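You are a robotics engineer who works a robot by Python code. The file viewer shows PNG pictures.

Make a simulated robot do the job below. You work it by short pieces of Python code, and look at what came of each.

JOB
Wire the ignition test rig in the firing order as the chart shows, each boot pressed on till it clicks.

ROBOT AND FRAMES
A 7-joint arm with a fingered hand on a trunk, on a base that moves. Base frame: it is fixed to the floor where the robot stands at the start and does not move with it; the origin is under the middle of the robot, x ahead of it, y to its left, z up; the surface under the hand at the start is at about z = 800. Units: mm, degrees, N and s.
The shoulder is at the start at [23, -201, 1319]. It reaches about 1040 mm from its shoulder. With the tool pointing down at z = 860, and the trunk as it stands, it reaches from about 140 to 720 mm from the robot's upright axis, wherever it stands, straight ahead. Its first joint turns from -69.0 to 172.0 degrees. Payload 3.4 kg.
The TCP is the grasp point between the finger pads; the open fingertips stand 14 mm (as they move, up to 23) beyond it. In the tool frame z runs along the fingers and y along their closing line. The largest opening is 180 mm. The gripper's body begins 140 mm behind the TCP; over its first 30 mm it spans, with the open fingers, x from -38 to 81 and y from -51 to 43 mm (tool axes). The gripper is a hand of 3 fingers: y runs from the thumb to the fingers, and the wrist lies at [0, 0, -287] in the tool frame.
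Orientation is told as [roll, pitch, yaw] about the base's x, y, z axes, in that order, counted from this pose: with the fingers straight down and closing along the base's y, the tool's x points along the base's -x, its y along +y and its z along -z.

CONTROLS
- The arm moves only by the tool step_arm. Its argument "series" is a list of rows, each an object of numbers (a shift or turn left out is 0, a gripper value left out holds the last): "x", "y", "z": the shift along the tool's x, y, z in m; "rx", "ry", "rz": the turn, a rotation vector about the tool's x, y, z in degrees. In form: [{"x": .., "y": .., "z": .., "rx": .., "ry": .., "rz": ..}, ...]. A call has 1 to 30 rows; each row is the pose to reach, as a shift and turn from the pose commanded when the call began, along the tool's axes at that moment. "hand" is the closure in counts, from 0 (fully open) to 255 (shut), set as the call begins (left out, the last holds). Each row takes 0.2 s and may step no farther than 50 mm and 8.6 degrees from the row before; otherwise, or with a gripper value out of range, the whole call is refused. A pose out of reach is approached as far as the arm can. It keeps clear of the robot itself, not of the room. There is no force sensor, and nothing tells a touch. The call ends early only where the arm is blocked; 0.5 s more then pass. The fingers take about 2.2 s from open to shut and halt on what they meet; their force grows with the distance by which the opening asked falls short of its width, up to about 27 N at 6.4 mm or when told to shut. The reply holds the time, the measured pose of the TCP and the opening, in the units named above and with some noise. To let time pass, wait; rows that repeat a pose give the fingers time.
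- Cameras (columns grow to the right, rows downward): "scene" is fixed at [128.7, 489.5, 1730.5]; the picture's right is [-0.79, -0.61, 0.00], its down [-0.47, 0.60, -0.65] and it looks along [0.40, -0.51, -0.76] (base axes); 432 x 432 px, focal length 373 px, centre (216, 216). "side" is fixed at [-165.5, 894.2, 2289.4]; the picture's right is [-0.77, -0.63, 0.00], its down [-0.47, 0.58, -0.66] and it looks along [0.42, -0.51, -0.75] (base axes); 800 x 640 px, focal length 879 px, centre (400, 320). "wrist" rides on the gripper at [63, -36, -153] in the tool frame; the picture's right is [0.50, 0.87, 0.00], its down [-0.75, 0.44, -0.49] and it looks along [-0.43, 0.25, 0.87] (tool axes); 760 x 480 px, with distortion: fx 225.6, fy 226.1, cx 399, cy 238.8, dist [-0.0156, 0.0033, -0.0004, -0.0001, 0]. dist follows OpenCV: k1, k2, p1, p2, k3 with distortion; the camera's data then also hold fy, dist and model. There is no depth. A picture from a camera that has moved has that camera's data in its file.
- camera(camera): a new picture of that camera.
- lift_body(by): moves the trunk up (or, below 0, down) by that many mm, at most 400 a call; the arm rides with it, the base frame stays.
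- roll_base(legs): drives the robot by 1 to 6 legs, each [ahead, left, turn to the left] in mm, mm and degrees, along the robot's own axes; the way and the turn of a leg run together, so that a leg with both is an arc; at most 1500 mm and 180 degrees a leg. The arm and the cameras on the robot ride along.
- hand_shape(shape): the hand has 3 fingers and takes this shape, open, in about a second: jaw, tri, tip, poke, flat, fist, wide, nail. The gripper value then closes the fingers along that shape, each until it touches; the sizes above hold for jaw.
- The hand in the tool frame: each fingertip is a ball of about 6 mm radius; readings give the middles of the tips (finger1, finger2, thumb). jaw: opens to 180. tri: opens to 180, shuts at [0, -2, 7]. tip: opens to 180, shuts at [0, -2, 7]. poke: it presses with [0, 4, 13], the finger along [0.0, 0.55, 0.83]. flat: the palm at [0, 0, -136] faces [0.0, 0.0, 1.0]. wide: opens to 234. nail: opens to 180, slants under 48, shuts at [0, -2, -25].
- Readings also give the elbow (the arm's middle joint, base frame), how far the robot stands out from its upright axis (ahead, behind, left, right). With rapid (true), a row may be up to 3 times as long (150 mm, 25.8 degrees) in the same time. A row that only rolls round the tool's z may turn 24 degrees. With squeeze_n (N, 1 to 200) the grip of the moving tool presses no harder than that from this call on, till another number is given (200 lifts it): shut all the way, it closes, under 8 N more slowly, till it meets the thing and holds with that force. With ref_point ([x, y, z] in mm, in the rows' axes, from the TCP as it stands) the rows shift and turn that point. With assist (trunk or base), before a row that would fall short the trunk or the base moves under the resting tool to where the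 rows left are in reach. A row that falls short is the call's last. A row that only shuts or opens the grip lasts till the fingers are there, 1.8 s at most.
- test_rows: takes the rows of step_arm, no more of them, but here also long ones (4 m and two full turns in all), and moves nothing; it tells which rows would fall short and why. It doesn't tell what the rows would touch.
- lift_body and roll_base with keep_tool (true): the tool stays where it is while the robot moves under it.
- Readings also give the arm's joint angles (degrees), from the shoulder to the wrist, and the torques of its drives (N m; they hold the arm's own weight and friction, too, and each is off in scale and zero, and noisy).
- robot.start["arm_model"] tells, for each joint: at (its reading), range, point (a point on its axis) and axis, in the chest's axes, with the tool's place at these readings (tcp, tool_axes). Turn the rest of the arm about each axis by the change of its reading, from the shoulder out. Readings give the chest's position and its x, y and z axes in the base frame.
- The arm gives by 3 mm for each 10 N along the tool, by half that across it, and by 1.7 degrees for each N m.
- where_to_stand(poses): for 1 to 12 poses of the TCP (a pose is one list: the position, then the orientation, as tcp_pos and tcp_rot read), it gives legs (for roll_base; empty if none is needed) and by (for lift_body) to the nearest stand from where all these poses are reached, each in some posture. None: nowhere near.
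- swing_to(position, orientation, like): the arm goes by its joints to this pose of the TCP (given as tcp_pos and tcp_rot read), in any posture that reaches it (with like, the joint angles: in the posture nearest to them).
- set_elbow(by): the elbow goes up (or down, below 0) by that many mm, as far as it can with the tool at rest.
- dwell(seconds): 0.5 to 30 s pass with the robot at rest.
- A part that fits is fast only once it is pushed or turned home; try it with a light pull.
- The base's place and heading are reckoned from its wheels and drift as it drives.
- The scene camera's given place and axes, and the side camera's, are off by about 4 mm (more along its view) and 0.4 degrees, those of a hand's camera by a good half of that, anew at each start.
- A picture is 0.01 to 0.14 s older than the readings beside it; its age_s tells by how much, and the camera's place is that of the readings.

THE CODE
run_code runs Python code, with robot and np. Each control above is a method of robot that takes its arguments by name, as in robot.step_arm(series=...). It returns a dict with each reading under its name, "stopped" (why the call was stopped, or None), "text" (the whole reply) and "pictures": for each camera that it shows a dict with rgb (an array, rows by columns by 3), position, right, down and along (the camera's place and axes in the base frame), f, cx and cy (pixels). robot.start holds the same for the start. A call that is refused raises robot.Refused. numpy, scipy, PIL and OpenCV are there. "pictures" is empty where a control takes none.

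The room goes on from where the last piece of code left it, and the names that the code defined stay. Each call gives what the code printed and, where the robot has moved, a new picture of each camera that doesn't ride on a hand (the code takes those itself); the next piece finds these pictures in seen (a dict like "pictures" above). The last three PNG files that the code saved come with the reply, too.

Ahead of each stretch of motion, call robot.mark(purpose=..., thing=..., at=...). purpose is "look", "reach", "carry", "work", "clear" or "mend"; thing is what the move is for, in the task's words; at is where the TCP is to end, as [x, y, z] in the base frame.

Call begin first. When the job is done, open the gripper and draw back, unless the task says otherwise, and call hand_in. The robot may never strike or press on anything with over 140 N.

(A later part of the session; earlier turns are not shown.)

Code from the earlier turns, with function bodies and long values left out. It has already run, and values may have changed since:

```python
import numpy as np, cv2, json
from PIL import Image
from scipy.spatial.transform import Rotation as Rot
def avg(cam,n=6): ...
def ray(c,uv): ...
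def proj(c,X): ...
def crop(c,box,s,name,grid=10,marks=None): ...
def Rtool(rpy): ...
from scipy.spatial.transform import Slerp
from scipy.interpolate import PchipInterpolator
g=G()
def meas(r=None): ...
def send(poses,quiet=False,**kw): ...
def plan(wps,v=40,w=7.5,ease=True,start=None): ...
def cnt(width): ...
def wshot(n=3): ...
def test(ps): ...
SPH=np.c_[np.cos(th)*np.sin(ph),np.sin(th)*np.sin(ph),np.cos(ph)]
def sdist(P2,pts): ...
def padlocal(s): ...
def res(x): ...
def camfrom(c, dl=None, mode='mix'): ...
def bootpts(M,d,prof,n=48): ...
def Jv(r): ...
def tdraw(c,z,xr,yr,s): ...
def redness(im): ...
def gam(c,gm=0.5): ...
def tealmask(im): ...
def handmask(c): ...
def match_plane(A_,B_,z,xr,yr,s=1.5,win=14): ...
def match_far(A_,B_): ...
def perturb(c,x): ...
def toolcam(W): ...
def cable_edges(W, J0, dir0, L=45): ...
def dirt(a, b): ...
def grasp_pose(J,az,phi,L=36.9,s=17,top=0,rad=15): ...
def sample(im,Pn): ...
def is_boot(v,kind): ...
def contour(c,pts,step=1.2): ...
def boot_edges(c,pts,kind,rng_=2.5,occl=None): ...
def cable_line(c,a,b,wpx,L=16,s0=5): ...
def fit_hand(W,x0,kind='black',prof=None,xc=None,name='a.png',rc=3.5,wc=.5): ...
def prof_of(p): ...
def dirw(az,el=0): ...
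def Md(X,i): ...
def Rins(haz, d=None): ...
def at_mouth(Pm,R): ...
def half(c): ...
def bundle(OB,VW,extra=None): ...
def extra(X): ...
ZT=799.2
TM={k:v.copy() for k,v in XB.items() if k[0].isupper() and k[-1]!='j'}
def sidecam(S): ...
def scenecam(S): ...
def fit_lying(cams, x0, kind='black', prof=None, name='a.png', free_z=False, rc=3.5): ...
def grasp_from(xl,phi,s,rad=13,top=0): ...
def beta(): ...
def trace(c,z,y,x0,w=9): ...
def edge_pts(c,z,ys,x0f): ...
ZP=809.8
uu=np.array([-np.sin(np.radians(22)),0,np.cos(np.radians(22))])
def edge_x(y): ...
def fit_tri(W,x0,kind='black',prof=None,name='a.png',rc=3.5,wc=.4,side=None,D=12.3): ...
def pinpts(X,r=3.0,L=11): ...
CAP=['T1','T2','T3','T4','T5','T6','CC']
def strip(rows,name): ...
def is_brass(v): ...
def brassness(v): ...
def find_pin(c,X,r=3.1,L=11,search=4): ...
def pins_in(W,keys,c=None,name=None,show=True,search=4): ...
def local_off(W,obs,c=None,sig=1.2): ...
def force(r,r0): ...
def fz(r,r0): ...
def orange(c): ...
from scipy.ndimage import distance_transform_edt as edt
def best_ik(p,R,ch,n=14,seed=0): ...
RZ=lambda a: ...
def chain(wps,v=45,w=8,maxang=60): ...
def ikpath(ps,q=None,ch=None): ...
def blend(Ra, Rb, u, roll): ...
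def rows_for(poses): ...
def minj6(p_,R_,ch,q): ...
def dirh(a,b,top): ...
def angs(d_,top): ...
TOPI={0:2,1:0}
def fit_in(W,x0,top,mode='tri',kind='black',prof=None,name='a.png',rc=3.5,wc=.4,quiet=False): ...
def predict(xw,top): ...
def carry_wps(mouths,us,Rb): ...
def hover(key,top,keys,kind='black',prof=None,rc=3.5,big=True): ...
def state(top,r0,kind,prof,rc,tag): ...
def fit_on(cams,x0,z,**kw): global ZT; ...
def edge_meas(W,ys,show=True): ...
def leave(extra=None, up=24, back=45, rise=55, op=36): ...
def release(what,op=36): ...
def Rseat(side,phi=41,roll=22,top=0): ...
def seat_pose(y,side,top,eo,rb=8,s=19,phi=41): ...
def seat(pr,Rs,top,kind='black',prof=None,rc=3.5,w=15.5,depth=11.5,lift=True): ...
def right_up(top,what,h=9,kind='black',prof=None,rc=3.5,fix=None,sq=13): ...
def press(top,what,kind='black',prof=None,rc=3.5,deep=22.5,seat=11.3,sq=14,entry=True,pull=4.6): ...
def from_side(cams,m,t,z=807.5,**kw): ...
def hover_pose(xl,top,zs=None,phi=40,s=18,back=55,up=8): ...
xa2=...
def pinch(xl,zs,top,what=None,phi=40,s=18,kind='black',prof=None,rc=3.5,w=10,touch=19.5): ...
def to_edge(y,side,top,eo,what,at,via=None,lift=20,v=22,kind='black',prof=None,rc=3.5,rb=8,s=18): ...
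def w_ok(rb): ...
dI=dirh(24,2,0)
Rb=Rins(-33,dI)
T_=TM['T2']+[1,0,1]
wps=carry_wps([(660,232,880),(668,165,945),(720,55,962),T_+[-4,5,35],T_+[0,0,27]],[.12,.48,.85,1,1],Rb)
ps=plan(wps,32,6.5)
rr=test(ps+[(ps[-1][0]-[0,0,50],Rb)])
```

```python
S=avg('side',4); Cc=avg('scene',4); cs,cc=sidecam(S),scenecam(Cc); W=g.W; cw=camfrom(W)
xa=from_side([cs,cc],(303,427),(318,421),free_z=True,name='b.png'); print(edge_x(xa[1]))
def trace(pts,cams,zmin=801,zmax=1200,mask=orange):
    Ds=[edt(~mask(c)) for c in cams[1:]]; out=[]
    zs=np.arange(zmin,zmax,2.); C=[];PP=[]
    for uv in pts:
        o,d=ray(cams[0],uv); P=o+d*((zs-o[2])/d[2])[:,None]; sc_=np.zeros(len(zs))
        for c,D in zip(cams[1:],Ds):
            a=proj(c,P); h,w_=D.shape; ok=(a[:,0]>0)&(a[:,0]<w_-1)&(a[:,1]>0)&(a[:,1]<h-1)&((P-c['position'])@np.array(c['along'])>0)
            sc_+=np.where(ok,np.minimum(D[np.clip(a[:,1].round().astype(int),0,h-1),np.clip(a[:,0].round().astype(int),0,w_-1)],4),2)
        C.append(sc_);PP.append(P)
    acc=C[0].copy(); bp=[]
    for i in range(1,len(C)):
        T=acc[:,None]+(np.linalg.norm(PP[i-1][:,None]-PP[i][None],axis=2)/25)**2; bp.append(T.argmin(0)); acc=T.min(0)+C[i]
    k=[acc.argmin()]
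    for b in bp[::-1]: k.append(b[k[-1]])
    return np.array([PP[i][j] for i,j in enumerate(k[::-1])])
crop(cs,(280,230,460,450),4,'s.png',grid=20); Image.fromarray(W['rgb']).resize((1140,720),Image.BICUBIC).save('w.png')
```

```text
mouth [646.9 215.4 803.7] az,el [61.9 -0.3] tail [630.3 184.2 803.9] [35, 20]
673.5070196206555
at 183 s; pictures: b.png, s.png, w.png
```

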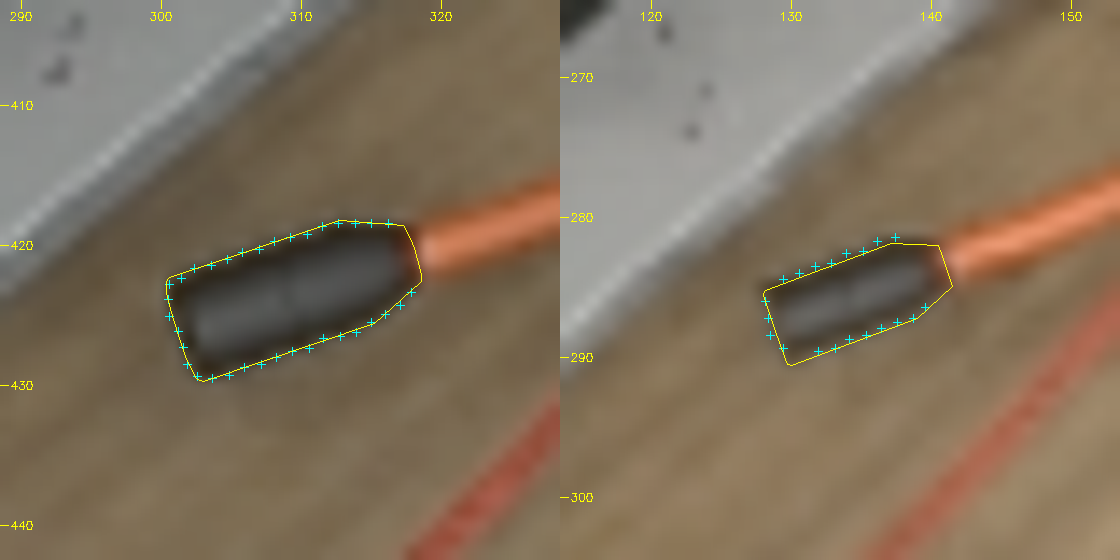

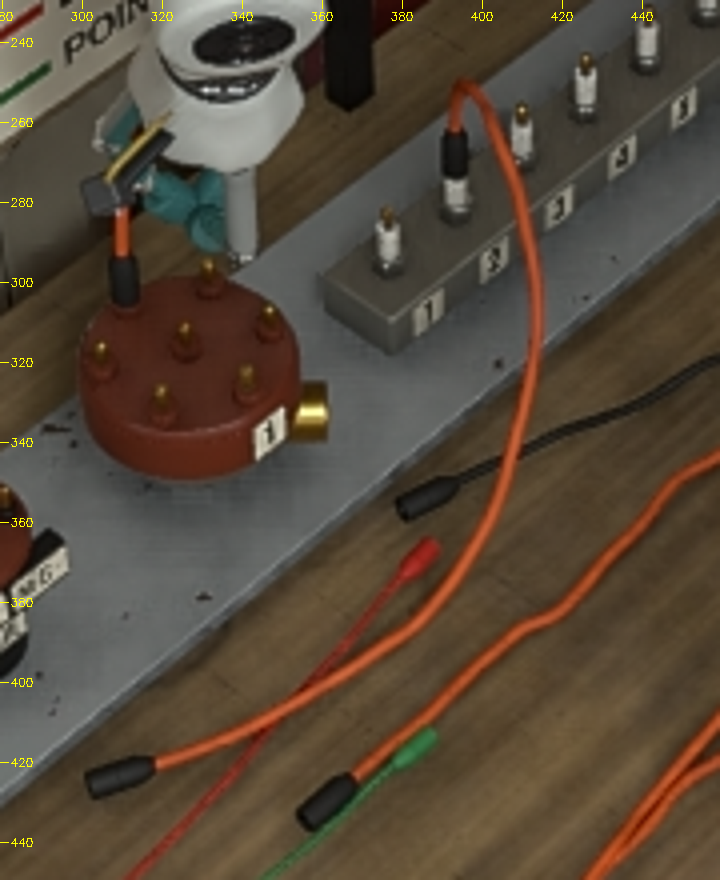

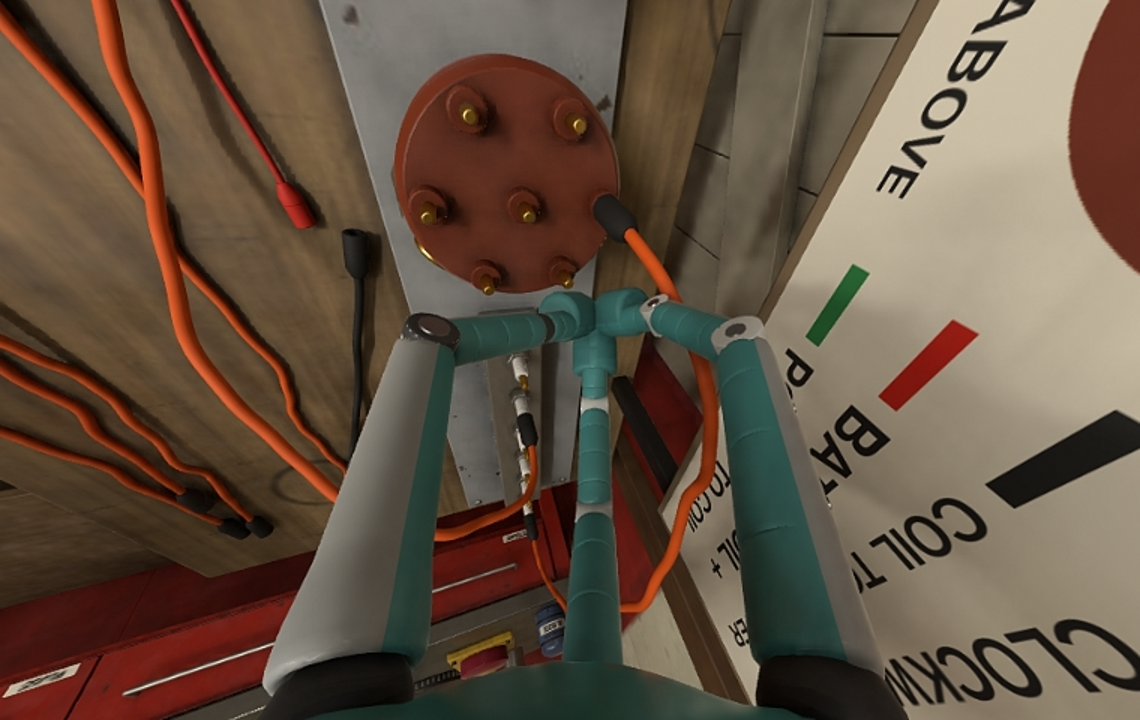

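```python
pts=[(393,262),(395,251),(401,256),(407,270),(412,290),(413,310),(410,335),(403,360),(394,375),(383,386),(365,397),(345,409),(320,420)]
PA_=trace(pts,[cs,cc,cw]); print(PA_.round()); print(np.linalg.norm(np.diff(PA_,axis=0),axis=1).sum())
from scipy.optimize import minimize
NS=28
def floorz(P):
    z=np.full(len(P),ZT); sg=lambda v:1/(1+np.exp(-np.clip(v/2.5,-40,40)))
    on=sg(P[:,0]-(662.2+.0525*P[:,1])); z=z+on*10.6
    z=z+sg(62-np.hypot(P[:,0]-748,P[:,1]-21))*100+sg(28-np.abs(P[:,0]-(746.6+.0525*P[:,1])))*sg(-105-P[:,1])*sg(P[:,1]+440)*35+sg(42-np.hypot(P[:,0]-752,P[:,1]-191))*100
    return z
def ptrans(T,u):
    for a,b in zip(T[:-1],T[1:]): u=u-(u@b)/(1+a@b)*(a+b)
    return u
class Rod:
    def __init__(s,P,L,Leg,t0,u0,gj=.8):
        d=np.r_[0,np.cumsum(np.linalg.norm(np.diff(P,axis=0),axis=1))]; Q=PchipInterpolator(d,P)(np.linspace(0,d[-1],NS+1)); T=np.diff(Q,axis=0); s.T=T/np.linalg.norm(T,axis=1)[:,None]
        s.p0=P[0].copy(); s.l=L/NS; s.L=L; s.Leg=Leg; s.t0=np.array(t0,float); s.u0=np.array(u0,float); s.gj=gj; s.th=0.; s.sph=[]
    def nodes(s,T=None): T=s.T if T is None else T; return np.vstack([s.p0,s.p0+np.cumsum(T,0)*s.l])
    def solve(s,pe,te,ue=None,drag=0.,it=200):
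        Pp=s.nodes(); l=s.l; w=1/s.Leg**3; ke=2e-4; fl0=floorz(Pp)+3.5; con=(Pp[:,2]<fl0+1.5)*drag
        def f(x):
            V=x.reshape(-1,3); n=np.linalg.norm(V,axis=1)[:,None]; T=V/n; P=s.nodes(T); A=np.vstack([s.t0,T,te]); D=np.diff(A,axis=0); k=np.full(NS+1,1/l); k[[0,-1]]*=2
            E=.5*(k*(D**2).sum(1)).sum(); G=k[:-1,None]*D[:-1]-k[1:,None]*D[1:]
            GP=np.zeros_like(P); E+=w*l*P[1:,2].sum(); GP[1:,2]+=w*l
            pen=np.maximum(fl0-P[:,2],0); pen[[0,-1]]=0; E+=.5*3e-5*(pen**2).sum(); GP[:,2]-=3e-5*pen
            dd=(P-Pp)*[1,1,0]; nn=np.sqrt((dd**2).sum(1)+1); E+=(con*w*l*nn).sum(); GP+=(con*w*l/nn)[:,None]*dd
            for c_,rad in s.sph:
                v=P-c_; dn=np.linalg.norm(v,axis=1); pe_=np.maximum(rad-dn,0); E+=.5*1e-5*(pe_**2).sum(); GP-=(1e-5*pe_/dn)[:,None]*v
            e=P[-1]-pe; E+=.5*ke*e@e; GP[-1]+=ke*e; s.F=ke*e
            if ue is not None:
                u=ptrans(A,s.u0); th=np.arctan2(np.cross(u,ue)@te,u@ue); th+=2*np.pi*round((s.th-th)/2/np.pi); s.thn=th; E+=.5*s.gj/s.L*th**2
                kb=np.cross(A[:-1],A[1:])/(1+(A[:-1]*A[1:]).sum(1))[:,None]; G+=s.gj/s.L*th*(kb[:-1]+kb[1:])
            G+=np.cumsum(GP[::-1],0)[::-1][1:]*l; G=(G-T*(G*T).sum(1)[:,None])/n
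            E+=1e-2*((n-1)**2).sum(); G+=2e-2*(n-1)*T
            return E*1e3,G.ravel()*1e3
        r_=minimize(f,s.T.ravel(),jac=True,method='L-BFGS-B',options=dict(maxiter=it)); f(r_.x); V=r_.x.reshape(-1,3); s.T=V/np.linalg.norm(V,axis=1)[:,None]
        if ue is not None: s.th=s.thn
        s.kend=(te-s.T[-1])*2/l; return s.nodes()
P2t=TM['P2']+[0,0,24.3]; tail=np.r_[(xa[:3]-dirw(xa[3])*35.3)[:2],807]
for Leg in (70,90,110,130,160):
    rod=Rod(np.vstack([P2t,PA_[1:-1],tail]),565,Leg,[0,0,1],[1,0,0]); Q=rod.solve(tail,dirw(xa[3]),it=1500)
    q=proj(cs,Q); q2=proj(cc,Q); Ds,Dc=edt(~orange(cs)),edt(~orange(cc))
    print(Leg,Ds[q[:,1].astype(int),q[:,0].astype(int)].mean().round(1),Dc[q2[:,1].astype(int),q2[:,0].astype(int)].mean().round(1),Q[::4].round().tolist())
```

```text
[[ 698. -142.  971.]
 [ 711. -164.  979.]
 [ 687. -156.  985.]
 [ 656. -137.  977.]
 [ 620. -110.  961.]
 [ 597.  -85.  937.]
 [ 575.  -49.  905.]
 [ 565.  -13.  865.]
 [ 565.   17.  843.]
 [ 573.   43.  825.]
 [ 587.   85.  819.]
 [ 604.  130.  809.]
 [ 630.  179.  801.]]
506.62979078035295
70 5.9 4.2 [[737.0, -190.0, 912.0], [673.0, -189.0, 919.0], [630.0, -174.0, 853.0], [594.0, -123.0, 806.0], [572.0, -46.0, 800.0], [574.0, 34.0, 801.0], [596.0, 112.0, 801.0], [630.0, 184.0, 806.0]]
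90 6.2 4.4 [[737.0, -190.0, 912.0], [676.0, -180.0, 942.0], [620.0, -160.0, 888.0], [585.0, -118.0, 830.0], [567.0, -46.0, 802.0], [572.0, 35.0, 801.0], [595.0, 112.0, 802.0], [630.0, 184.0, 806.0]]
110 5.5 3.9 [[737.0, -190.0, 912.0], [682.0, -174.0, 957.0], [618.0, -147.0, 920.0], [580.0, -107.0, 861.0], [564.0, -43.0, 816.0], [570.0, 35.0, 801.0], [595.0, 112.0, 803.0], [630.0, 184.0, 807.0]]
130 3.9 2.6 [[737.0, -190.0, 912.0], [690.0, -171.0, 967.0], [622.0, -136.0, 945.0], [580.0, -95.0, 891.0], [562.0, -38.0, 838.0], [569.0, 36.0, 807.0], [595.0, 112.0, 803.0], [630.0, 184.0, 807.0]]
160 0.7 0.4 [[737.0, -190.0, 912.0], [700.0, -170.0, 977.0], [635.0, -127.0, 981.0], [586.0, -78.0, 940.0], [564.0, -24.0, 885.0], [568.0, 41.0, 838.0], [594.0, 113.0, 812.0], [630.0, 184.0, 807.0]]
at 183 s; pictures: none, as the robot has not moved
```

```python
import copy
def hand_sph(p_,R_):
    out=[(p_+R_@[0,0,-165],48),(p_+R_@[0,0,-215],44),(p_+R_@[0,0,-275],48)]
    for a in (30,150,270):
        e=np.array([np.cos(np.radians(a)),np.sin(np.radians(a)),0])
        for rad,z in ((30,-8),(46,-23),(60,-40),(54,-62),(48,-84),(42,-106),(36,-128)): out.append((p_+R_@(e*rad+[0,0,z]),15))
    return out
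def sim(rod,ps,M,d,top,verbose=True,first=False,step=1):
    e=RZ(120*top)@np.array([1.,0,0]); e=e-d*(e@d); e/=np.linalg.norm(e); log=[]
    for i,(p_,R_) in enumerate(ps):
        te=R_@d; ue=R_@e; pe=p_+R_@(M-d*35.3); rod.sph=hand_sph(p_,R_)
        if first and i==0:
            rod.solve(pe,te,None,.5); A=np.vstack([rod.t0,rod.T,te]); rod.u0=ptrans(A[::-1],ue); rod.th=0
        Q=rod.solve(pe,te,ue,.5,it=300); Mt=-np.cross(te,rod.kend)*2000; f_=np.cross(d,e); Ml=R_.T@Mt
        log.append((Ml@e,Ml@f_,np.degrees(rod.th),*(R_.T@rod.F*2000),Q[:,2].max(),Q[NS//2,0]))
    if verbose: print(np.array(log)[::step].round(1))
    return Q
np.set_printoptions(suppress=True,linewidth=160)
rod0=Rod(np.vstack([P2t,PA_[1:-1],tail]),565,160,[0,0,1],[1,0,0]); rod0.solve(tail,dirw(xa[3]),it=1500)
Mh,dh=np.array([0,-7,23.]),dirh(26,0,0)
Rs=Rseat(1,41,22,0); ps0=np.array([674,222,818.5])-Rs@(Mh-dh*18)
def mk(mouths,us,Rb,p_=ps0,Ra=Rs):
    Sf=Slerp([0,1],Rot.from_matrix([Ra,Rb])); w_=[(np.array(m_)-Sf(u_).as_matrix()@Mh,Sf(u_).as_matrix()) for m_,u_ in zip(mouths,us)]
    return [(p_,Ra)]+plan([(p_+uu*14,Ra)]+w_,32,6.5,start=(p_,Ra))
T_=TM['T2']
for haz,mo_ in ((-33,[(660,232,880),(668,165,945),(720,55,962)]),(-33,[(690,250,900),(735,200,985),(765,80,990)])):
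    rod=copy.deepcopy(rod0); ps=mk(mo_+[T_+[-4,5,35],T_+[0,0,-11]],[.12,.48,.85,1,1],Rins(haz,dh)); Q=sim(rod,ps,Mh,dh,0,first=True,step=2)
    rod.sph=[]; R_=ps[-1][1]; e=np.array([1.,0,0]); Q=rod.solve(T_+[0,0,24.3],np.array([0,0,-1.]),R_@e,it=1500); print('final',Q[::4].round().tolist())
```

```text
[[  -1.8    7.9   -0.    -0.1    0.     0.1 1004.7  602.5]
 [  -1.6    9.2   -7.6   -0.1   -0.     0.1 1022.6  596.2]
 [  -2.9    8.9  -30.1   -0.1   -0.1    0.1 1057.6  611.1]
 [  -3.7    6.6  -52.7   -0.    -0.1    0.1 1098.   641.1]
 [  -3.2    4.2  -69.3   -0.    -0.1    0.1 1128.7  674.2]
 [  -2.     2.3  -82.7    0.    -0.1    0.1 1151.5  709.5]
 [  -0.8    0.9  -94.7    0.    -0.1    0.1 1167.   745. ]
 [  -0.5   -0.8 -107.5    0.1   -0.1    0.1 1174.9  780.1]
 [  -2.1   -2.3 -119.9    0.1   -0.1    0.  1168.9  789.1]
 [  -5.6   -3.4 -123.9    0.1   -0.2    0.1 1157.2  772.3]]
final [[737.0, -190.0, 912.0], [746.0, -200.0, 992.0], [761.0, -203.0, 1071.0], [771.0, -165.0, 1139.0], [771.0, -89.0, 1154.0], [766.0, -30.0, 1102.0], [766.0, -15.0, 1023.0], [769.0, -19.0, 943.0]]
[[  -1.8    7.9   -0.    -0.1    0.     0.1 1004.7  602.5]
 [  -1.5    9.1   -8.9   -0.1   -0.     0.1 1019.3  602.4]
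 [  -2.     8.9  -37.2   -0.1   -0.     0.1 1049.9  628.8]
 [  -2.1    6.2  -69.3   -0.    -0.1    0.1 1094.6  673.5]
 [  -0.1    4.   -91.7   -0.    -0.1    0.1 1129.2  718. ]
 [   1.7    3.3 -104.6    0.    -0.1    0.1 1147.1  747.1]
 [   2.7    2.7 -113.9    0.    -0.1    0.1 1163.1  770.6]
 [   3.5    2.2 -118.1    0.    -0.1    0.1 1175.8  786.5]
 [   1.4   -0.3 -116.     0.1   -0.1    0.  1178.9  796.4]
 [  -2.6   -2.5 -119.5    0.1   -0.1    0.  1167.3  786.6]
 [  -5.6   -3.4 -123.9    0.1   -0.2    0.1 1157.2  772.3]]
final [[737.0, -190.0, 912.0], [746.0, -200.0, 992.0], [761.0, -203.0, 1071.0], [771.0, -165.0, 1139.0], [771.0, -89.0, 1154.0], [766.0, -30.0, 1102.0], [766.0, -15.0, 1023.0], [769.0, -19.0, 943.0]]
at 183 s; pictures: none, as the robot has not moved
```

```python
xa=fit_lying([cs,cc],[xa[0],xa[1],807.2,xa[3],0],name=None)
ph,Rg,pg=hover_pose(xa,0); Ra=g.R; tw=np.degrees(Rot.from_matrix(Ra.T@Rg).as_rotvec()[2])
wps=[((735,5,985),blend(Ra,Rg,.12,tw)),((660,80,975),blend(Ra,Rg,.5,tw)),(ph+[0,-14,42],blend(Ra,Rg,.92,tw)),(ph,Rg)]
ps=plan(wps,42,8); print(len(ps),ph); rr=test(ps+[(pg,Rg)])
if 'every row' in rr['text']:
    robot.mark(purpose="mend",thing="the slipped boot of the orange lead on plug 2",at=list(pg.round()))
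    r=send(ps,hand=cnt(24),squeeze_n=8); W=wshot(3)
    xa2=fit_lying([camfrom(W),cs],xa,name='b.png'); eo=edge_meas(W,np.arange(50,400,6))
    if np.linalg.norm((xa2-xa)[:2])<6: im=pinch(xa2,ZT,0,s=19,touch=18.7)
```

```text
mouth [645.1 216.8 807.1] az,el [62.  0.] tail [628.5 185.6 807.1] [35, 20]
17 [616.29761223 162.63587749 862.05331853]
every row is in reach
fingertips at the last pose, as now bent (base frame): [[642.0, 201.0, 812.0], [635.0, 205.0, 812.0], [640.0, 207.0, 818.0]]
t 187.1 pos [615.  161.6 864.6] err [-1.3 -1.   2.5] rot [-0.1  0.2  0.2] w 23.9 stop None
  q [52.2, 27.1, -76.9, 86.6, -117.6, 33.1, -7.7] tau [22.17, -0.5, 8.76, 5.36, 1.09, -0.64, 0.11] elbow [358.4, -348.6, 1107.6] tips [[16.4, 8.7, 7.7], [-16.8, 9.1, 7.1], [-0.2, -19.0, 7.1]] chest [55.9, -4.7, 1321.4]
mouth [645.4 217.8 807.3] az,el [61.2 -0.1] tail [628.4 186.9 807.4] [37, 35]
edge 46 [-2.5 -2.5 -2.2]
down err [-0.4 -0.6  1.8] then [-0.2 -0.6  0.1] F [ 1.3  1.4 -1.1] w 17.5 tips z [7.0, 7.2, 22.2]
mouth [-0.35 -7.33 21.06] pitch,yaw [40.5 -2.3] n 35 6 rms 0.17 s [20.2 19.4  7.5] dist [12.7 12.6 14. ] under [8. 2.]
at 190 s; pictures: scene, side, b.png, a.png
```

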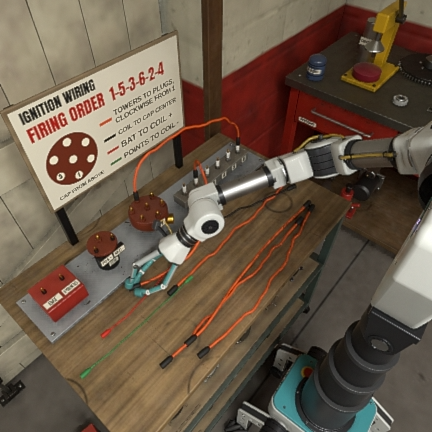

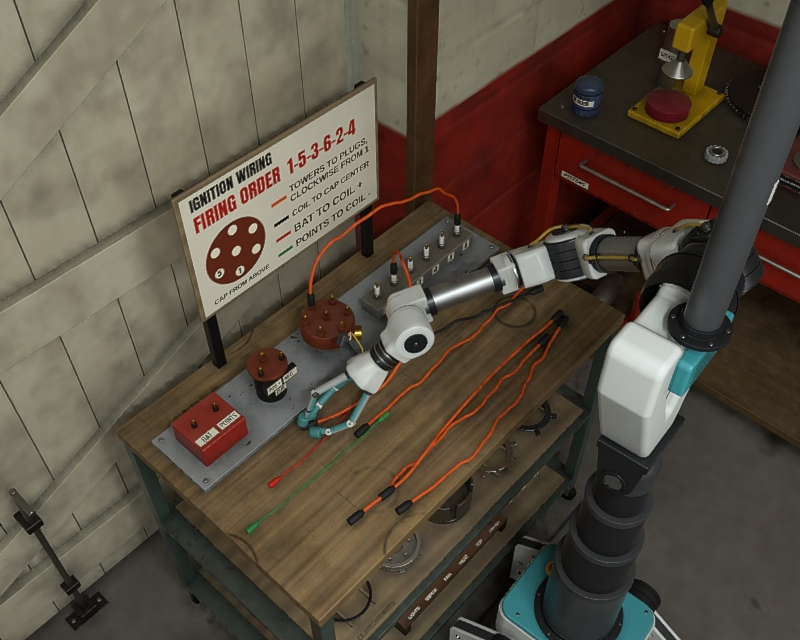

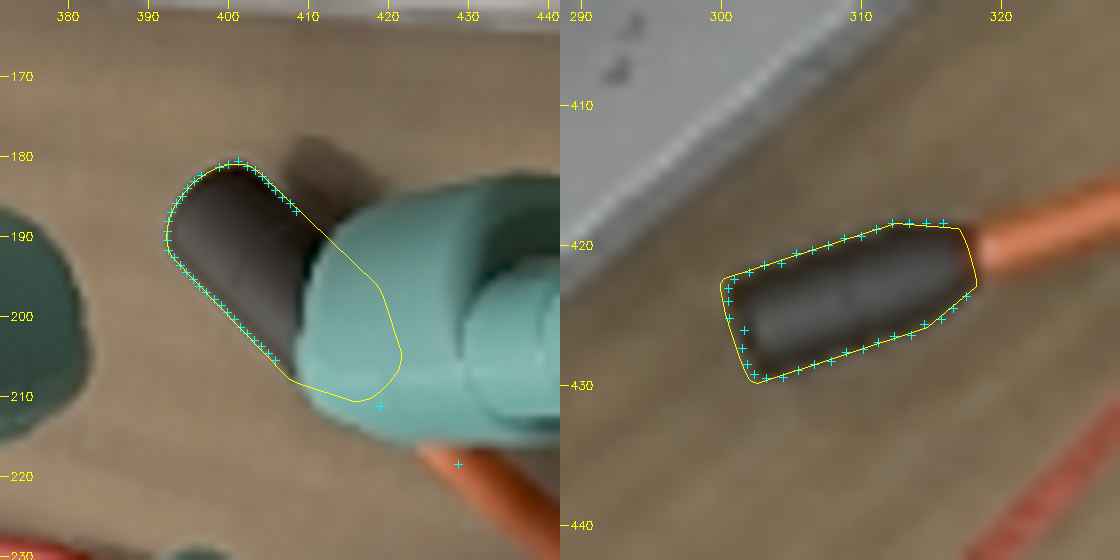

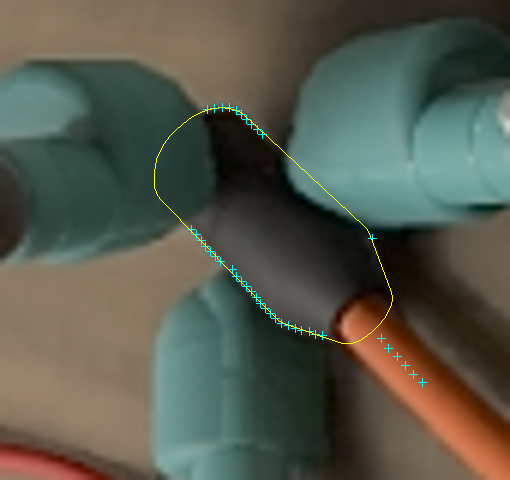

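```python
print(g.last['fingertips'])
robot.mark(purpose="carry",thing="the orange lead's boot, by way of the plate's edge to the tower for plug 2",at=[769,-20,933])
p_=g.p.copy(); r=send([(p_+[0,0,z],g.R) for z in (.7,1.5,3,6,10)],hand=cnt(10),squeeze_n=3)
W=wshot(2); im=fit_in(W,g.bx,0,'pinch')
```

```text
[[13.1, 6.4, 6.9], [-12.1, 6.3, 6.6], [0.4, -13.1, 6.3]]
t 191.5 pos [636.1 198.3 824.5] err [ 0.4 -1.8 -0.9] rot [-0.3 -0.1  0.1] w 16.6 stop None
  q [51.6, 19.4, -78.4, 75.8, -117.5, 29.7, -10.0] tau [24.08, -1.79, 8.68, 5.64, 1.24, -0.55, 0.12] elbow [366.6, -299.4, 1090.7] tips [[12.1, 7.1, 6.6], [-12.1, 6.3, 6.6], [0.4, -13.1, 6.3]] chest [56.3, -3.7, 1320.2]
mouth [-0.62 -6.62 22.35] pitch,yaw [39.9 -1.5] n 40 6 rms 0.15 s [21.2 20.1  8.2] dist [12.2 12.  15.3] under [ 4. -3.]
at 191 s; pictures: scene, side, a.png
```

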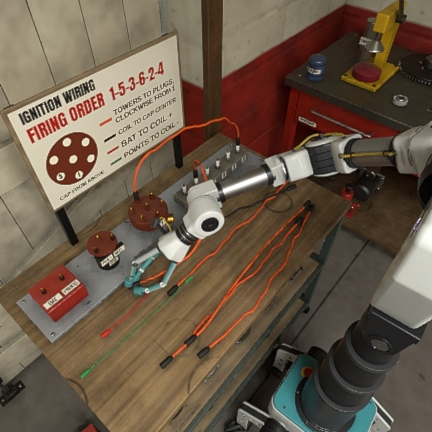

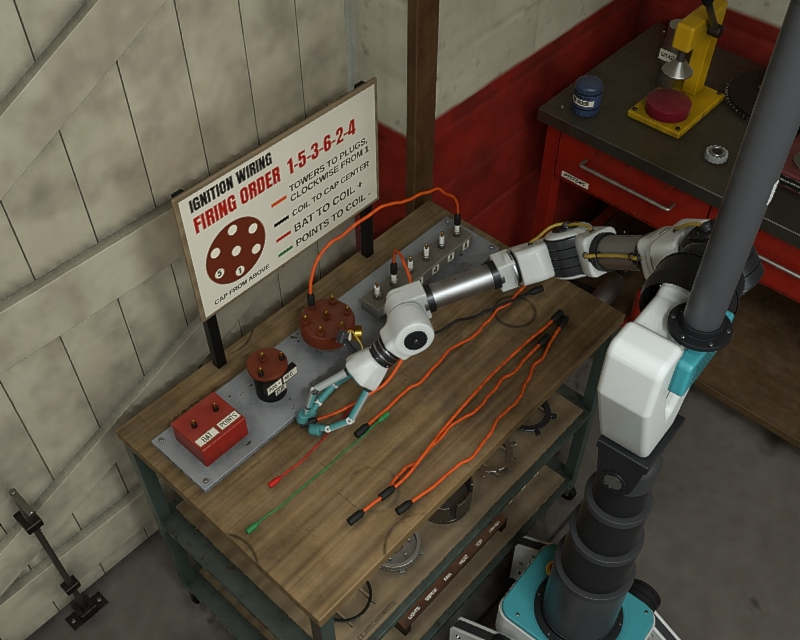

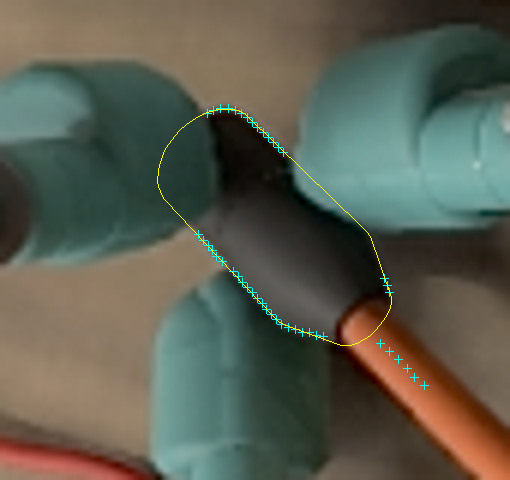

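```python
def seat(pr,Rs,top,kind='black',prof=None,rc=3.5,w=15.5,depth=None,need=21):
    depth=depth or float(np.clip(11-g.be.mean()*.22,10,13.5))
    send([(pr+uu*.5,Rs)],quiet=True); r0=g.last; x0=g.bx.copy(); x0[:3]+=Rs.T@uu*5; x0[3]=min(x0[3],38)
    send([(pr-uu*z*depth/11.5,Rs) for z in (4,6,8,10,11.5)],hand=cnt(w),quiet=True)
    for k in range(3):
        F=fz(g.last,r0); W=wshot(2); print('seat depth',round(depth,1),'F',F.round(1),'err',(meas()[0]-g.p).round(1),'w',g.last['gripper_width']); im=fit_in(W,x0,top,'tri',kind,prof,None,rc); x0=g.bx
        if g.be.mean()>=need or F[2]>13 or k==2: break
        depth+=2; send([(pr-uu*depth,Rs)],quiet=True)
    g.depth=depth
    if g.be.mean()<need-6: Image.fromarray(im).save('a.png'); return False
    send([(pr-uu*(depth-z),Rs) for z in (.5,1,1.5,2.5,7,15,24)],hand=255,squeeze_n=8,quiet=True); print('w',g.last['gripper_width'],g.last['fingertips'])
    W=wshot(2); im2=fit_in(W,g.bx+[0,0,1,-7,0],top,'tri',kind,prof,None,rc); Image.fromarray(np.hstack([im,im2])).save('a.png'); return g.be.mean()>need-2
if to_edge(226,1,0,-.5,"the orange lead's boot, by way of the plate's edge to the tower for plug 2",[769,-20,933],lift=8,s=20): print(seat(g.pr,g.Rs,0))
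```

```text
mouth [ 0.66 -6.3  21.97] pitch,yaw [37.5  1.6] n 35 6 rms 0.21 s [19.9 19.2  8.3] dist [12.1 11.9 14.9] under [4. 1.]
edge -0.5 corr [ 0.   0.  -0.5] dir [ 0.1   0.99 -0.04] w 16.6
seat depth 10.4 F [-3.8 -2.1  8.9] err [-0.1 -0.6  5.9] w 18.4
mouth [ -0.61 -10.38  22.97] pitch,yaw [29.1 -1.2] n 34 6 rms 0.25 s [21.4 21.8 11.1] dist [13.2 12.4 11.7] under [29. 30.]
w 17.4 [[9.5, 2.4, 5.3], [-12.0, 4.7, 7.2], [0.0, -11.7, 5.3]]
mouth [ 1.54 -5.87 22.08] pitch,yaw [25.6  8.9] n 35 6 rms 0.21 s [17.3 19.9 12.7] dist [10.8 11.  12.5] under [-17.  34.]
False
at 199 s; pictures: scene, side, b.png, a.png
```

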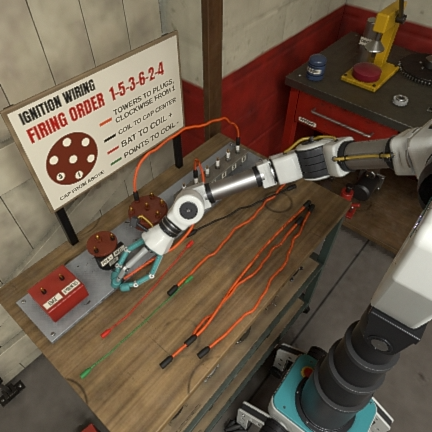

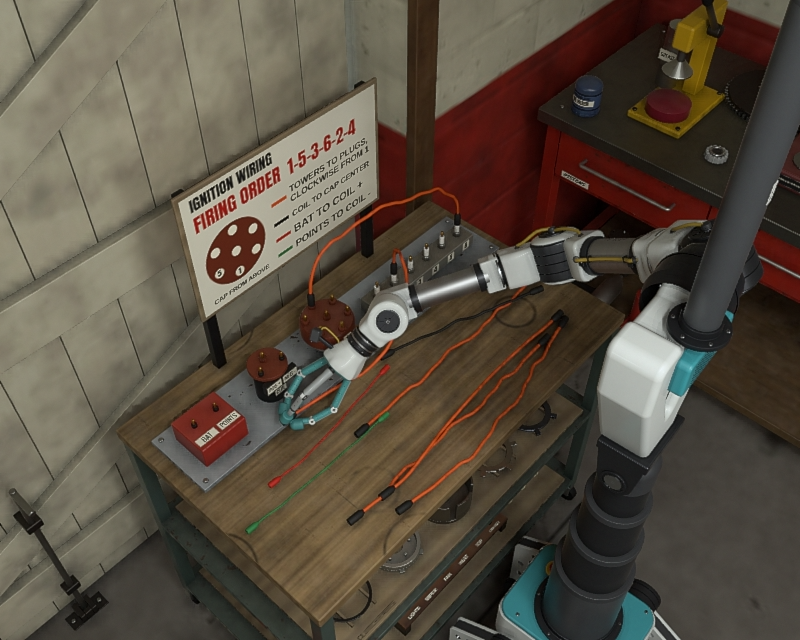

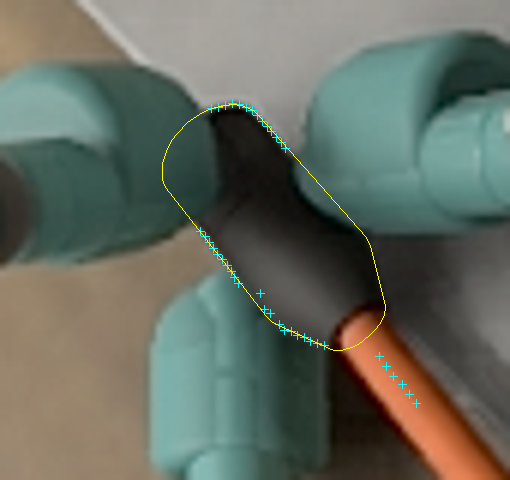

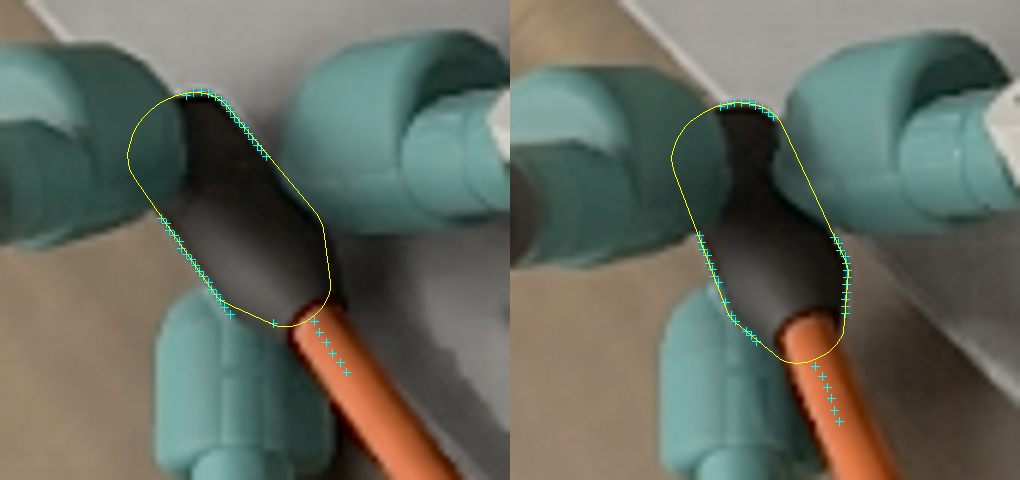

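```python
for p_,R_,r in g.log:
    pm,Rm=np.array(r['tcp_pos']),Rtool(r['tcp_rot'])
    if abs(pm[0]-edge_x(pm[1]))<22 and pm[2]<860 and abs(Rm[:,2]@[1,0,0])>.2:
        tp=np.array(r['fingertips']); Wt=pm+tp@Rm.T
        print(r['t'],'w',r['gripper_width'],'cmd',(p_-[edge_x(p_[1]),0,ZP])[[0,2]].round(1),'err',(pm-p_).round(1),'tips(x-edge,z-ZP)',[(round(float(w_[0]-edge_x(w_[1])),1),round(float(w_[2]-ZP),1)) for w_ in Wt],tp.tolist())
```

```text
65.8 w 0.0 cmd [-5.8 23.6] err [ 1.6 -0.4  1.2] tips(x-edge,z-ZP) [(4.6, 20.3), (-6.8, 14.9), (-3.2, 22.7)] [[6.5, 2.8, 8.0], [-6.1, 3.7, 8.1], [0.1, -3.6, 7.5]]
75.9 w 11.2 cmd [-6.  20.2] err [ 1.1 -0.2  0.3] tips(x-edge,z-ZP) [(8.0, 16.6), (-14.4, 8.9), (-6.2, 23.1)] [[10.5, 5.2, 6.9], [-13.1, 3.7, 6.8], [-0.2, -9.0, 6.0]]
77.2 w 11.3 cmd [-3.9 17.9] err [0.8 0.8 2.5] tips(x-edge,z-ZP) [(11.1, 17.5), (-11.5, 9.1), (-4.3, 23.0)] [[12.0, 4.1, 7.5], [-12.0, 3.9, 6.7], [-0.2, -9.0, 6.0]]
78.9 w 15.2 cmd [-0.5  9.6] err [-0.2 -1.2  4.4] tips(x-edge,z-ZP) [(14.4, 11.1), (-11.8, 0.5), (-2.2, 18.7)] [[12.8, 4.9, 7.1], [-15.5, 5.0, 6.8], [0.3, -12.6, 7.1]]
80.1 w 16.5 cmd [-1.2 11.4] err [ 1.  -0.9  2.1] tips(x-edge,z-ZP) [(11.8, 9.9), (-8.7, -0.1), (-1.9, 18.8)] [[9.7, 4.1, 7.3], [-13.0, 5.7, 7.8], [0.3, -13.0, 6.6]]
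81.4 w 15.1 cmd [-9.  41.4] err [ 1.   0.8 -1.2] tips(x-edge,z-ZP) [(3.9, 36.6), (-16.6, 26.6), (-9.8, 45.4)] [[9.7, 4.1, 7.3], [-13.0, 5.7, 7.8], [0.3, -13.0, 6.6]]
135.6 w 23.1 cmd [16.9 20. ] err [-0.1  0.   0.8] tips(x-edge,z-ZP) [(21.9, 30.9), (2.4, 7.9), (30.9, 10.2)] [[15.4, 10.0, 6.2], [-16.5, 7.9, 7.7], [0.3, -17.5, 6.4]]
137.3 w 13.7 cmd [16.9 17.5] err [-0.5 -0.4  1.6] tips(x-edge,z-ZP) [(19.9, 22.2), (5.4, 10.2), (26.7, 10.0)] [[7.8, 4.9, 6.2], [-11.5, 7.3, 6.3], [0.2, -11.6, 7.4]]
139.4 w 13.4 cmd [-3.2 21.4] err [-0.1  0.9  0.1] tips(x-edge,z-ZP) [(-5.5, 23.6), (-10.8, 7.2), (10.6, 17.1)] [[7.1, 5.5, 6.0], [-11.8, 7.4, 8.4], [0.0, -13.0, 6.7]]
139.9 w 13.4 cmd [-1.6 18.2] err [-1.2 -0.2  0.6] tips(x-edge,z-ZP) [(-4.9, 20.9), (-10.3, 4.5), (11.2, 14.4)] [[7.1, 5.5, 6.0], [-11.8, 7.4, 8.4], [0.0, -13.0, 6.7]]
141.5 w 16.5 cmd [2.9 7.1] err [-1.3  4.1  6.3] tips(x-edge,z-ZP) [(-0.1, 20.5), (-7.4, -1.8), (16.2, 8.6)] [[14.0, 6.6, 7.0], [-13.2, 8.4, 8.0], [0.0, -13.7, 7.4]]
144.0 w 13.1 cmd [-6.1 29.3] err [-0.5  0.4  2.1] tips(x-edge,z-ZP) [(-9.5, 36.9), (-14.0, 18.8), (3.8, 27.4)] [[12.3, 7.8, 7.3], [-10.1, 7.5, 7.8], [0.2, -9.3, 6.4]]
175.2 w 12.5 cmd [-4.5 22.7] err [ 1.5  0.6 -0.1] tips(x-edge,z-ZP) [(10.3, 19.2), (-11.9, 8.8), (-4.2, 25.3)] [[11.1, 4.1, 7.8], [-13.4, 6.1, 7.3], [0.0, -9.1, 6.0]]
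175.8 w 12.6 cmd [-3.5 19.7] err [ 0.7 -0.   0.2] tips(x-edge,z-ZP) [(10.6, 16.5), (-11.7, 6.1), (-3.9, 22.6)] [[11.1, 4.1, 7.8], [-13.4, 6.1, 7.3], [0.0, -9.1, 6.0]]
177.4 w 16.1 cmd [ 0.4 10. ] err [-1.8 -0.6  5.4] tips(x-edge,z-ZP) [(13.5, 12.9), (-9.0, 2.1), (-2.7, 20.1)] [[12.7, 5.0, 6.3], [-12.2, 6.0, 7.4], [0.5, -11.8, 6.3]]
179.4 w 15.7 cmd [-8.5 32.2] err [ 0.  -0.9 -0.5] tips(x-edge,z-ZP) [(4.4, 28.4), (-16.7, 19.8), (-9.8, 36.3)] [[10.6, 3.9, 7.6], [-12.1, 4.9, 6.4], [0.5, -11.8, 6.3]]
193.9 w 16.6 cmd [-4.9 20.8] err [ 0.1  0.4 -0.7] tips(x-edge,z-ZP) [(10.0, 15.6), (-12.7, 7.9), (-6.6, 25.6)] [[12.1, 7.0, 6.7], [-11.8, 5.1, 6.9], [0.4, -13.1, 6.3]]
194.6 w 16.5 cmd [-3.5 17.1] err [ 0.2 -0.7  1.5] tips(x-edge,z-ZP) [(11.6, 14.2), (-11.1, 6.4), (-5.0, 24.0)] [[12.1, 7.0, 6.7], [-11.8, 5.1, 6.9], [0.4, -13.1, 6.3]]
196.1 w 18.4 cmd [0.5 7. ] err [-0.1 -0.6  5.9] tips(x-edge,z-ZP) [(14.6, 9.2), (-5.9, 0.4), (-2.0, 18.9)] [[11.6, 5.2, 7.4], [-10.7, 6.1, 6.9], [-0.1, -15.2, 7.6]]
198.1 w 17.4 cmd [-8.4 29.3] err [0.4 1.5 0. ] tips(x-edge,z-ZP) [(2.7, 27.9), (-16.1, 17.1), (-10.0, 34.2)] [[9.5, 2.4, 5.3], [-12.0, 4.7, 7.2], [0.0, -11.7, 5.3]]
at 199 s; pictures: none, as the robot has not moved
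```

```python
Wk=g.We; ct=toolcam(Wk); crop(gam(Wk,.8),(220,170,560,400),4,'a.png',grid=20)
S=avg('side',3); crop(S,(265,335,375,440),8,'s.png',grid=20)
try: print(SPH)
except Exception as e: print(e)
```

```text
[[ 0.020913   -0.05378849  0.99833333]
 [-0.08956611  0.04419175  0.995     ]
 [ 0.12369563  0.03600853  0.99166667]
 ...
 [ 0.02039991 -0.12720482 -0.99166667]
 [-0.0782748   0.06203269 -0.995     ]
 [ 0.0575636   0.00412162 -0.99833333]]
at 202 s; pictures: a.png, s.png
```

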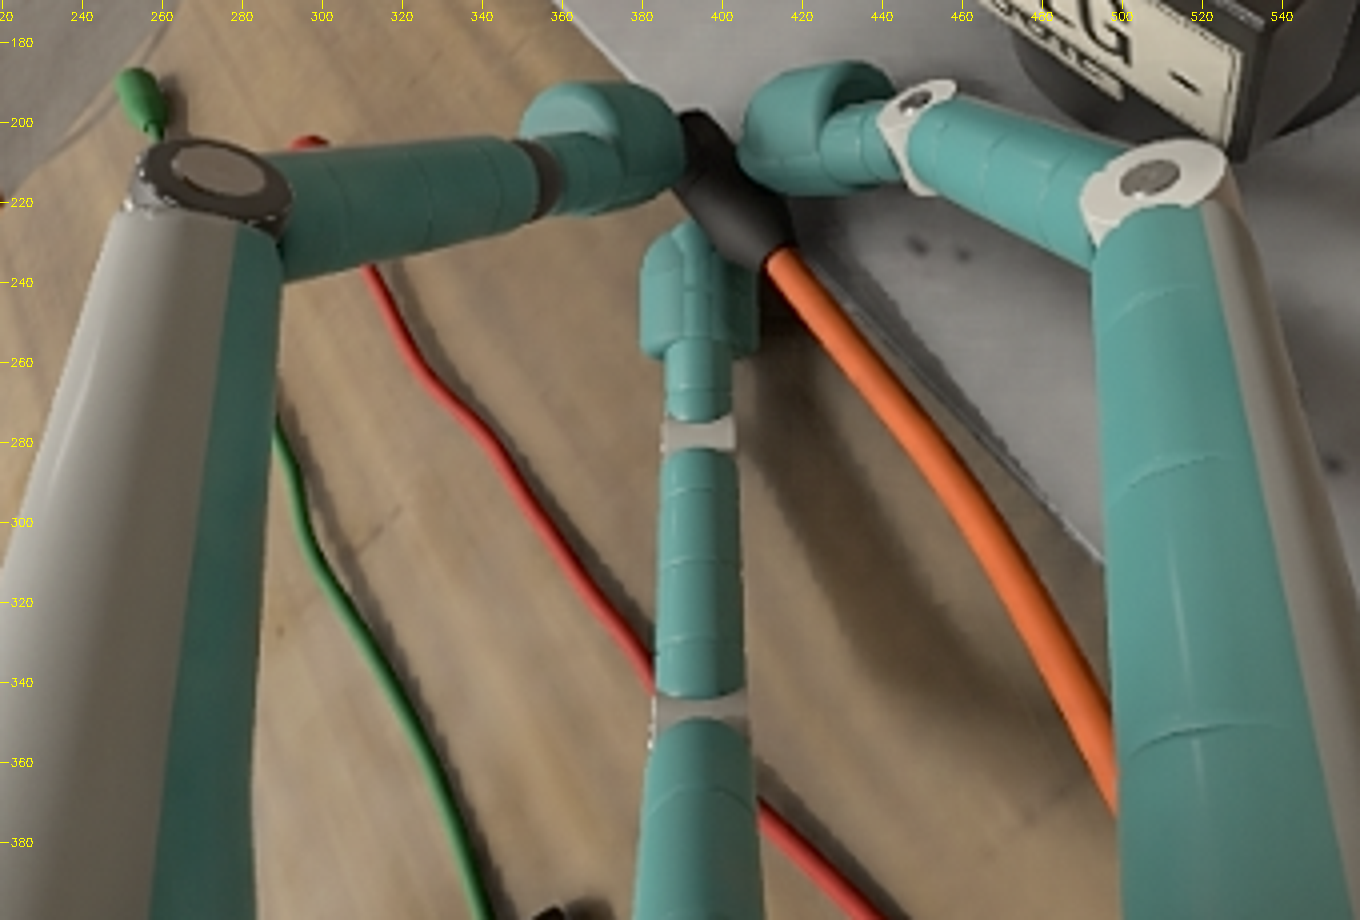

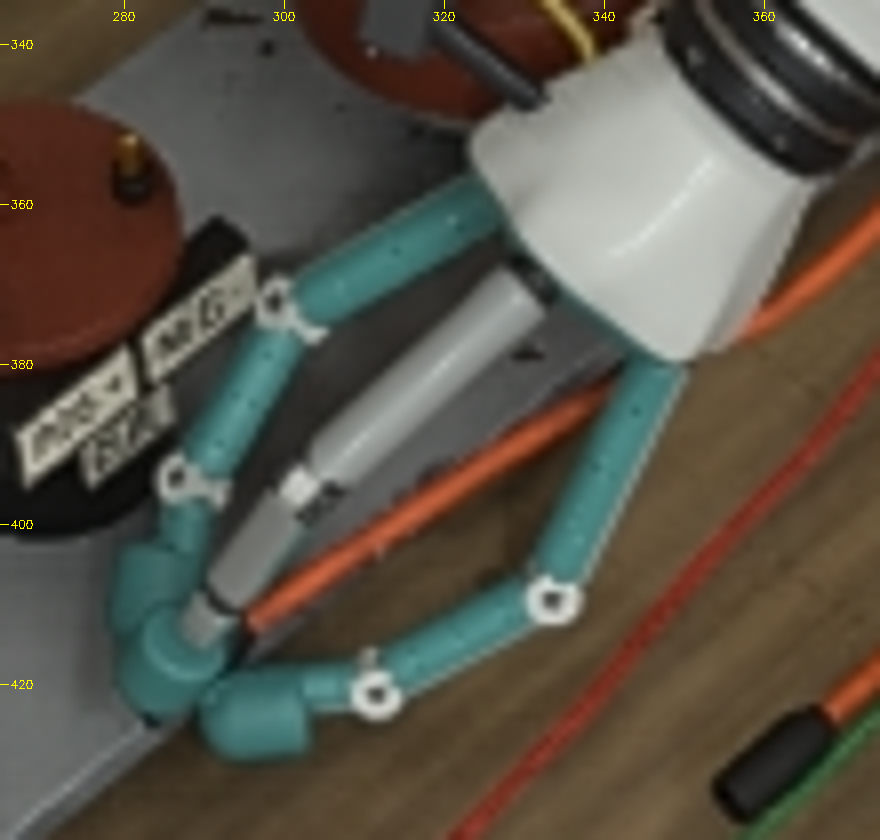

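```python
def onplane(c,uv,n,d0):
    o,d=ray(c,uv); return o+d*(d0-o@n)/(d@n)
e1=dirw(30); n1=dirw(-60)
for uv in ((507,214),(448,195)):
    P=onplane(ct,uv,n1,8); print('f1',(P@e1).round(1),P[2].round(1))
P=onplane(ct,(273,212),np.array([1.,0,0]),9); print('thumb',P.round(1))
pm,Rm=meas(); cs_=sidecam(S); e2=dirw(150)
for uv in ((333.5,409.5),(311.5,421.5),(296,424)):
    n2=Rm@dirw(240); P=Rm.T@(onplane(cs_,uv,n2,pm@n2+(8 if uv[0]>300 else 0))-pm); print('f2',(P@e2).round(1),P[2].round(1))
def heights(phi,roll,J=((13.5,7),(43,-22),(60,-70))):
    R_=Rseat(1,phi,roll,0); return [round(float((R_@(e2*a+[0,0,z]))[2]-(R_@(e2*13.5+[0,0,7]))[2]),1) for a,z in J]
for phi,roll in ((40,0),(41,22),(45,22),(48,22),(45,18)): print(phi,roll,heights(phi,roll))
W=wshot(2); im=fit_in(W,g.bx,0,'tri'); print(g.last['fingertips'])
```

```text
f1 56.0 -70.2
f1 40.5 -24.0
thumb [  9.  -58.3 -71.5]
f2 57.1 -68.5
f2 41.5 -19.6
f2 24.5 8.0
40 0 [0.0, 7.3, 31.7]
41 22 [0.0, -2.3, 15.5]
45 22 [0.0, -0.2, 20.2]
48 22 [0.0, 1.3, 23.5]
45 18 [0.0, 1.7, 23.7]
mouth [ 1.07 -4.11 22.94] pitch,yaw [22.5  6.7] n 38 6 rms 0.3 s [17.7 19.3 13.4] dist [10.6 11.1 13.8] under [-20.  27.]
[[9.5, 2.4, 5.3], [-12.0, 4.7, 7.2], [0.0, -11.7, 5.3]]
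at 205 s; pictures: a.png
```

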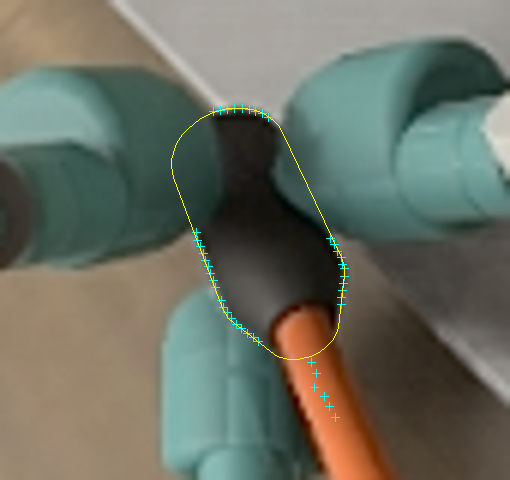

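```python
def avg(cam,n=6):
    ims=[];pp=[];rs=[]
    for i in range(n):
        r=robot.camera(camera=cam); p=r['pictures'][cam]; ims.append(p['rgb'].astype(np.float32)); pp.append(p); rs.append(r)
    q=dict(pp[-1]); q['rgb']=np.clip(np.mean(ims,0),0,255).astype(np.uint8)
    for k in('position','right','down','along'): q[k]=np.mean([np.array(p[k]) for p in pp],0)
    if 'fingertips' in rs[-1]:
        g.last=dict(g.last)
        for k in('fingertips','tcp_pos','gripper_width'): g.last[k]=np.round(np.mean([r[k] for r in rs],0),1).tolist()
    return q
PHI,ROLL=44,21
uu=Rot.from_rotvec(dirw(87)*np.radians(-ROLL)).as_matrix()@np.array([0,0,1.])
def kof(w): return 14+(w-15.9)*.55
def tipsw(eo=0):
    pm,Rm=meas(); Wt=pm+np.array(g.last['fingertips'])@Rm.T; return np.c_[Wt[:,0]-edge_x(Wt[:,1])-eo,Wt[:,2]-ZP].round(1)
def seat_pose(y,side,top,eo,rb=8,s=20):
    Rs=Rseat(side,PHI,ROLL,top); Pa=np.array([edge_x(y)+eo,y,ZP+rb+.5]); return Pa-Rs@(g.M-g.d*s),Rs
def seat(Pa,Rs,top,eo,kind='black',prof=None,rc=3.5,w=18.5,sink=5.8,rb=8,sl=20.5,s=20):
    # Pa: where the boot's axis point s is to lie; the lower tips end 'sink' under it, at sl from the mouth
    m=Rs[:,2]*[0,1,0]; m=dirw(87)*np.sign(m[1]); mid=RZ(120*top)@np.array([0,kof(w)/2,7.]); pf=Pa+m*(s-sl)-uu*sink-Rs@mid-[0,0,2.]
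    p1=Pa-Rs@(g.M-g.d*s)+[0,0,.7+s*max(0,-(Rs@g.d)[2])*.7]; lo=[i for i in range(3) if i!=TOPI[top]]; zt=rb-sink*uu[2]
    send([(p1,Rs)],quiet=True); r0=g.last
    send([(p1+(pf-p1)*u,Rs) for u in (.25,.5,.75,.92,1)],hand=cnt(w),quiet=True)
    for k in range(3):
        W=wshot(2); tw_=tipsw(eo); F=fz(g.last,r0); dz=tw_[lo,1].mean()-zt; print('seat F',F.round(1),'err',(meas()[0]-g.p).round(1),'w',g.last['gripper_width'],'tips',tw_.tolist())
        if dz<1.2 or F[2]>12 or k==2: break
        pf=pf-[0,0,min(dz+.5,3)]; send([(pf,Rs)],quiet=True)
    im=fit_in(W,predict(np.r_[Pa+m*s,np.degrees(np.arctan2(m[1],m[0])),0],top),top,'pinch',kind,prof,None,rc)
    send([(pf+[0,0,z],Rs) for z in (0,.3,.6,1)],hand=255,squeeze_n=8,quiet=True); print('shut w',g.last['gripper_width'],tipsw(eo).tolist())
    send([(pf+uu*z,Rs) for z in (3,8,16,24)],quiet=True)
    W=wshot(2); im2=fit_in(W,g.bx+[0,0,1,-9,0],top,'tri',kind,prof,None,rc); print('w',g.last['gripper_width'],g.last['fingertips']); Image.fromarray(np.hstack([im,im2])).save('a.png'); return g.be.mean()>18
robot.mark(purpose="mend",thing="the shallow hold on the orange lead's boot",at=[672,222,820])
pr,Rs=seat_pose(224,1,0,-.5,s=19); Pa=np.array([edge_x(224)-.5,224,ZP+8.5])
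send([(pr+uu*12+[0,0,2],Slerp([0,1],Rot.from_matrix([g.R,Rs]))(.8).as_matrix()),(pr+[0,0,8],Rs)],quiet=True)
print(seat(Pa,Rs,0,-.5,s=19))
```

```text
seat F [-2.1 -0.1  3.6] err [-0.7  1.1  3.6] w 20.6 tips [[12.0, 11.4], [-11.2, 0.6], [-4.4, 20.2]]
seat F [-4.  -1.2  6.7] err [-0.3  1.1  4.5] w 20.2 tips [[10.6, 9.6], [-7.9, 2.6], [-5.7, 18.6]]
seat F [-4.2 -0.2  7.9] err [-1.4  1.8  6.3] w 21.0 tips [[9.6, 9.6], [-9.0, 1.4], [-6.2, 18.4]]
mouth [  5.44 -13.13  12.61] pitch,yaw [45.6 14.8] n 20 4 rms 0.33 s [14.4 20.5  2.9] dist [11.8 11.8  8.6] under [18. 51.]
shut w 20.9 [[8.7, 11.3], [-10.1, 1.6], [-6.1, 19.8]]
mouth [ 4.28 -6.61 18.21] pitch,yaw [18.  17.5] n 48 6 rms 0.16 s [12.5 17.7 10.1] dist [12.4 12.2 12.1] under [-6. 74.]
w 19.3 [[10.1, 5.0, 6.3], [-11.0, 3.6, 7.1], [0.4, -15.2, 5.6]]
True
at 213 s; pictures: scene, side, a.png
```

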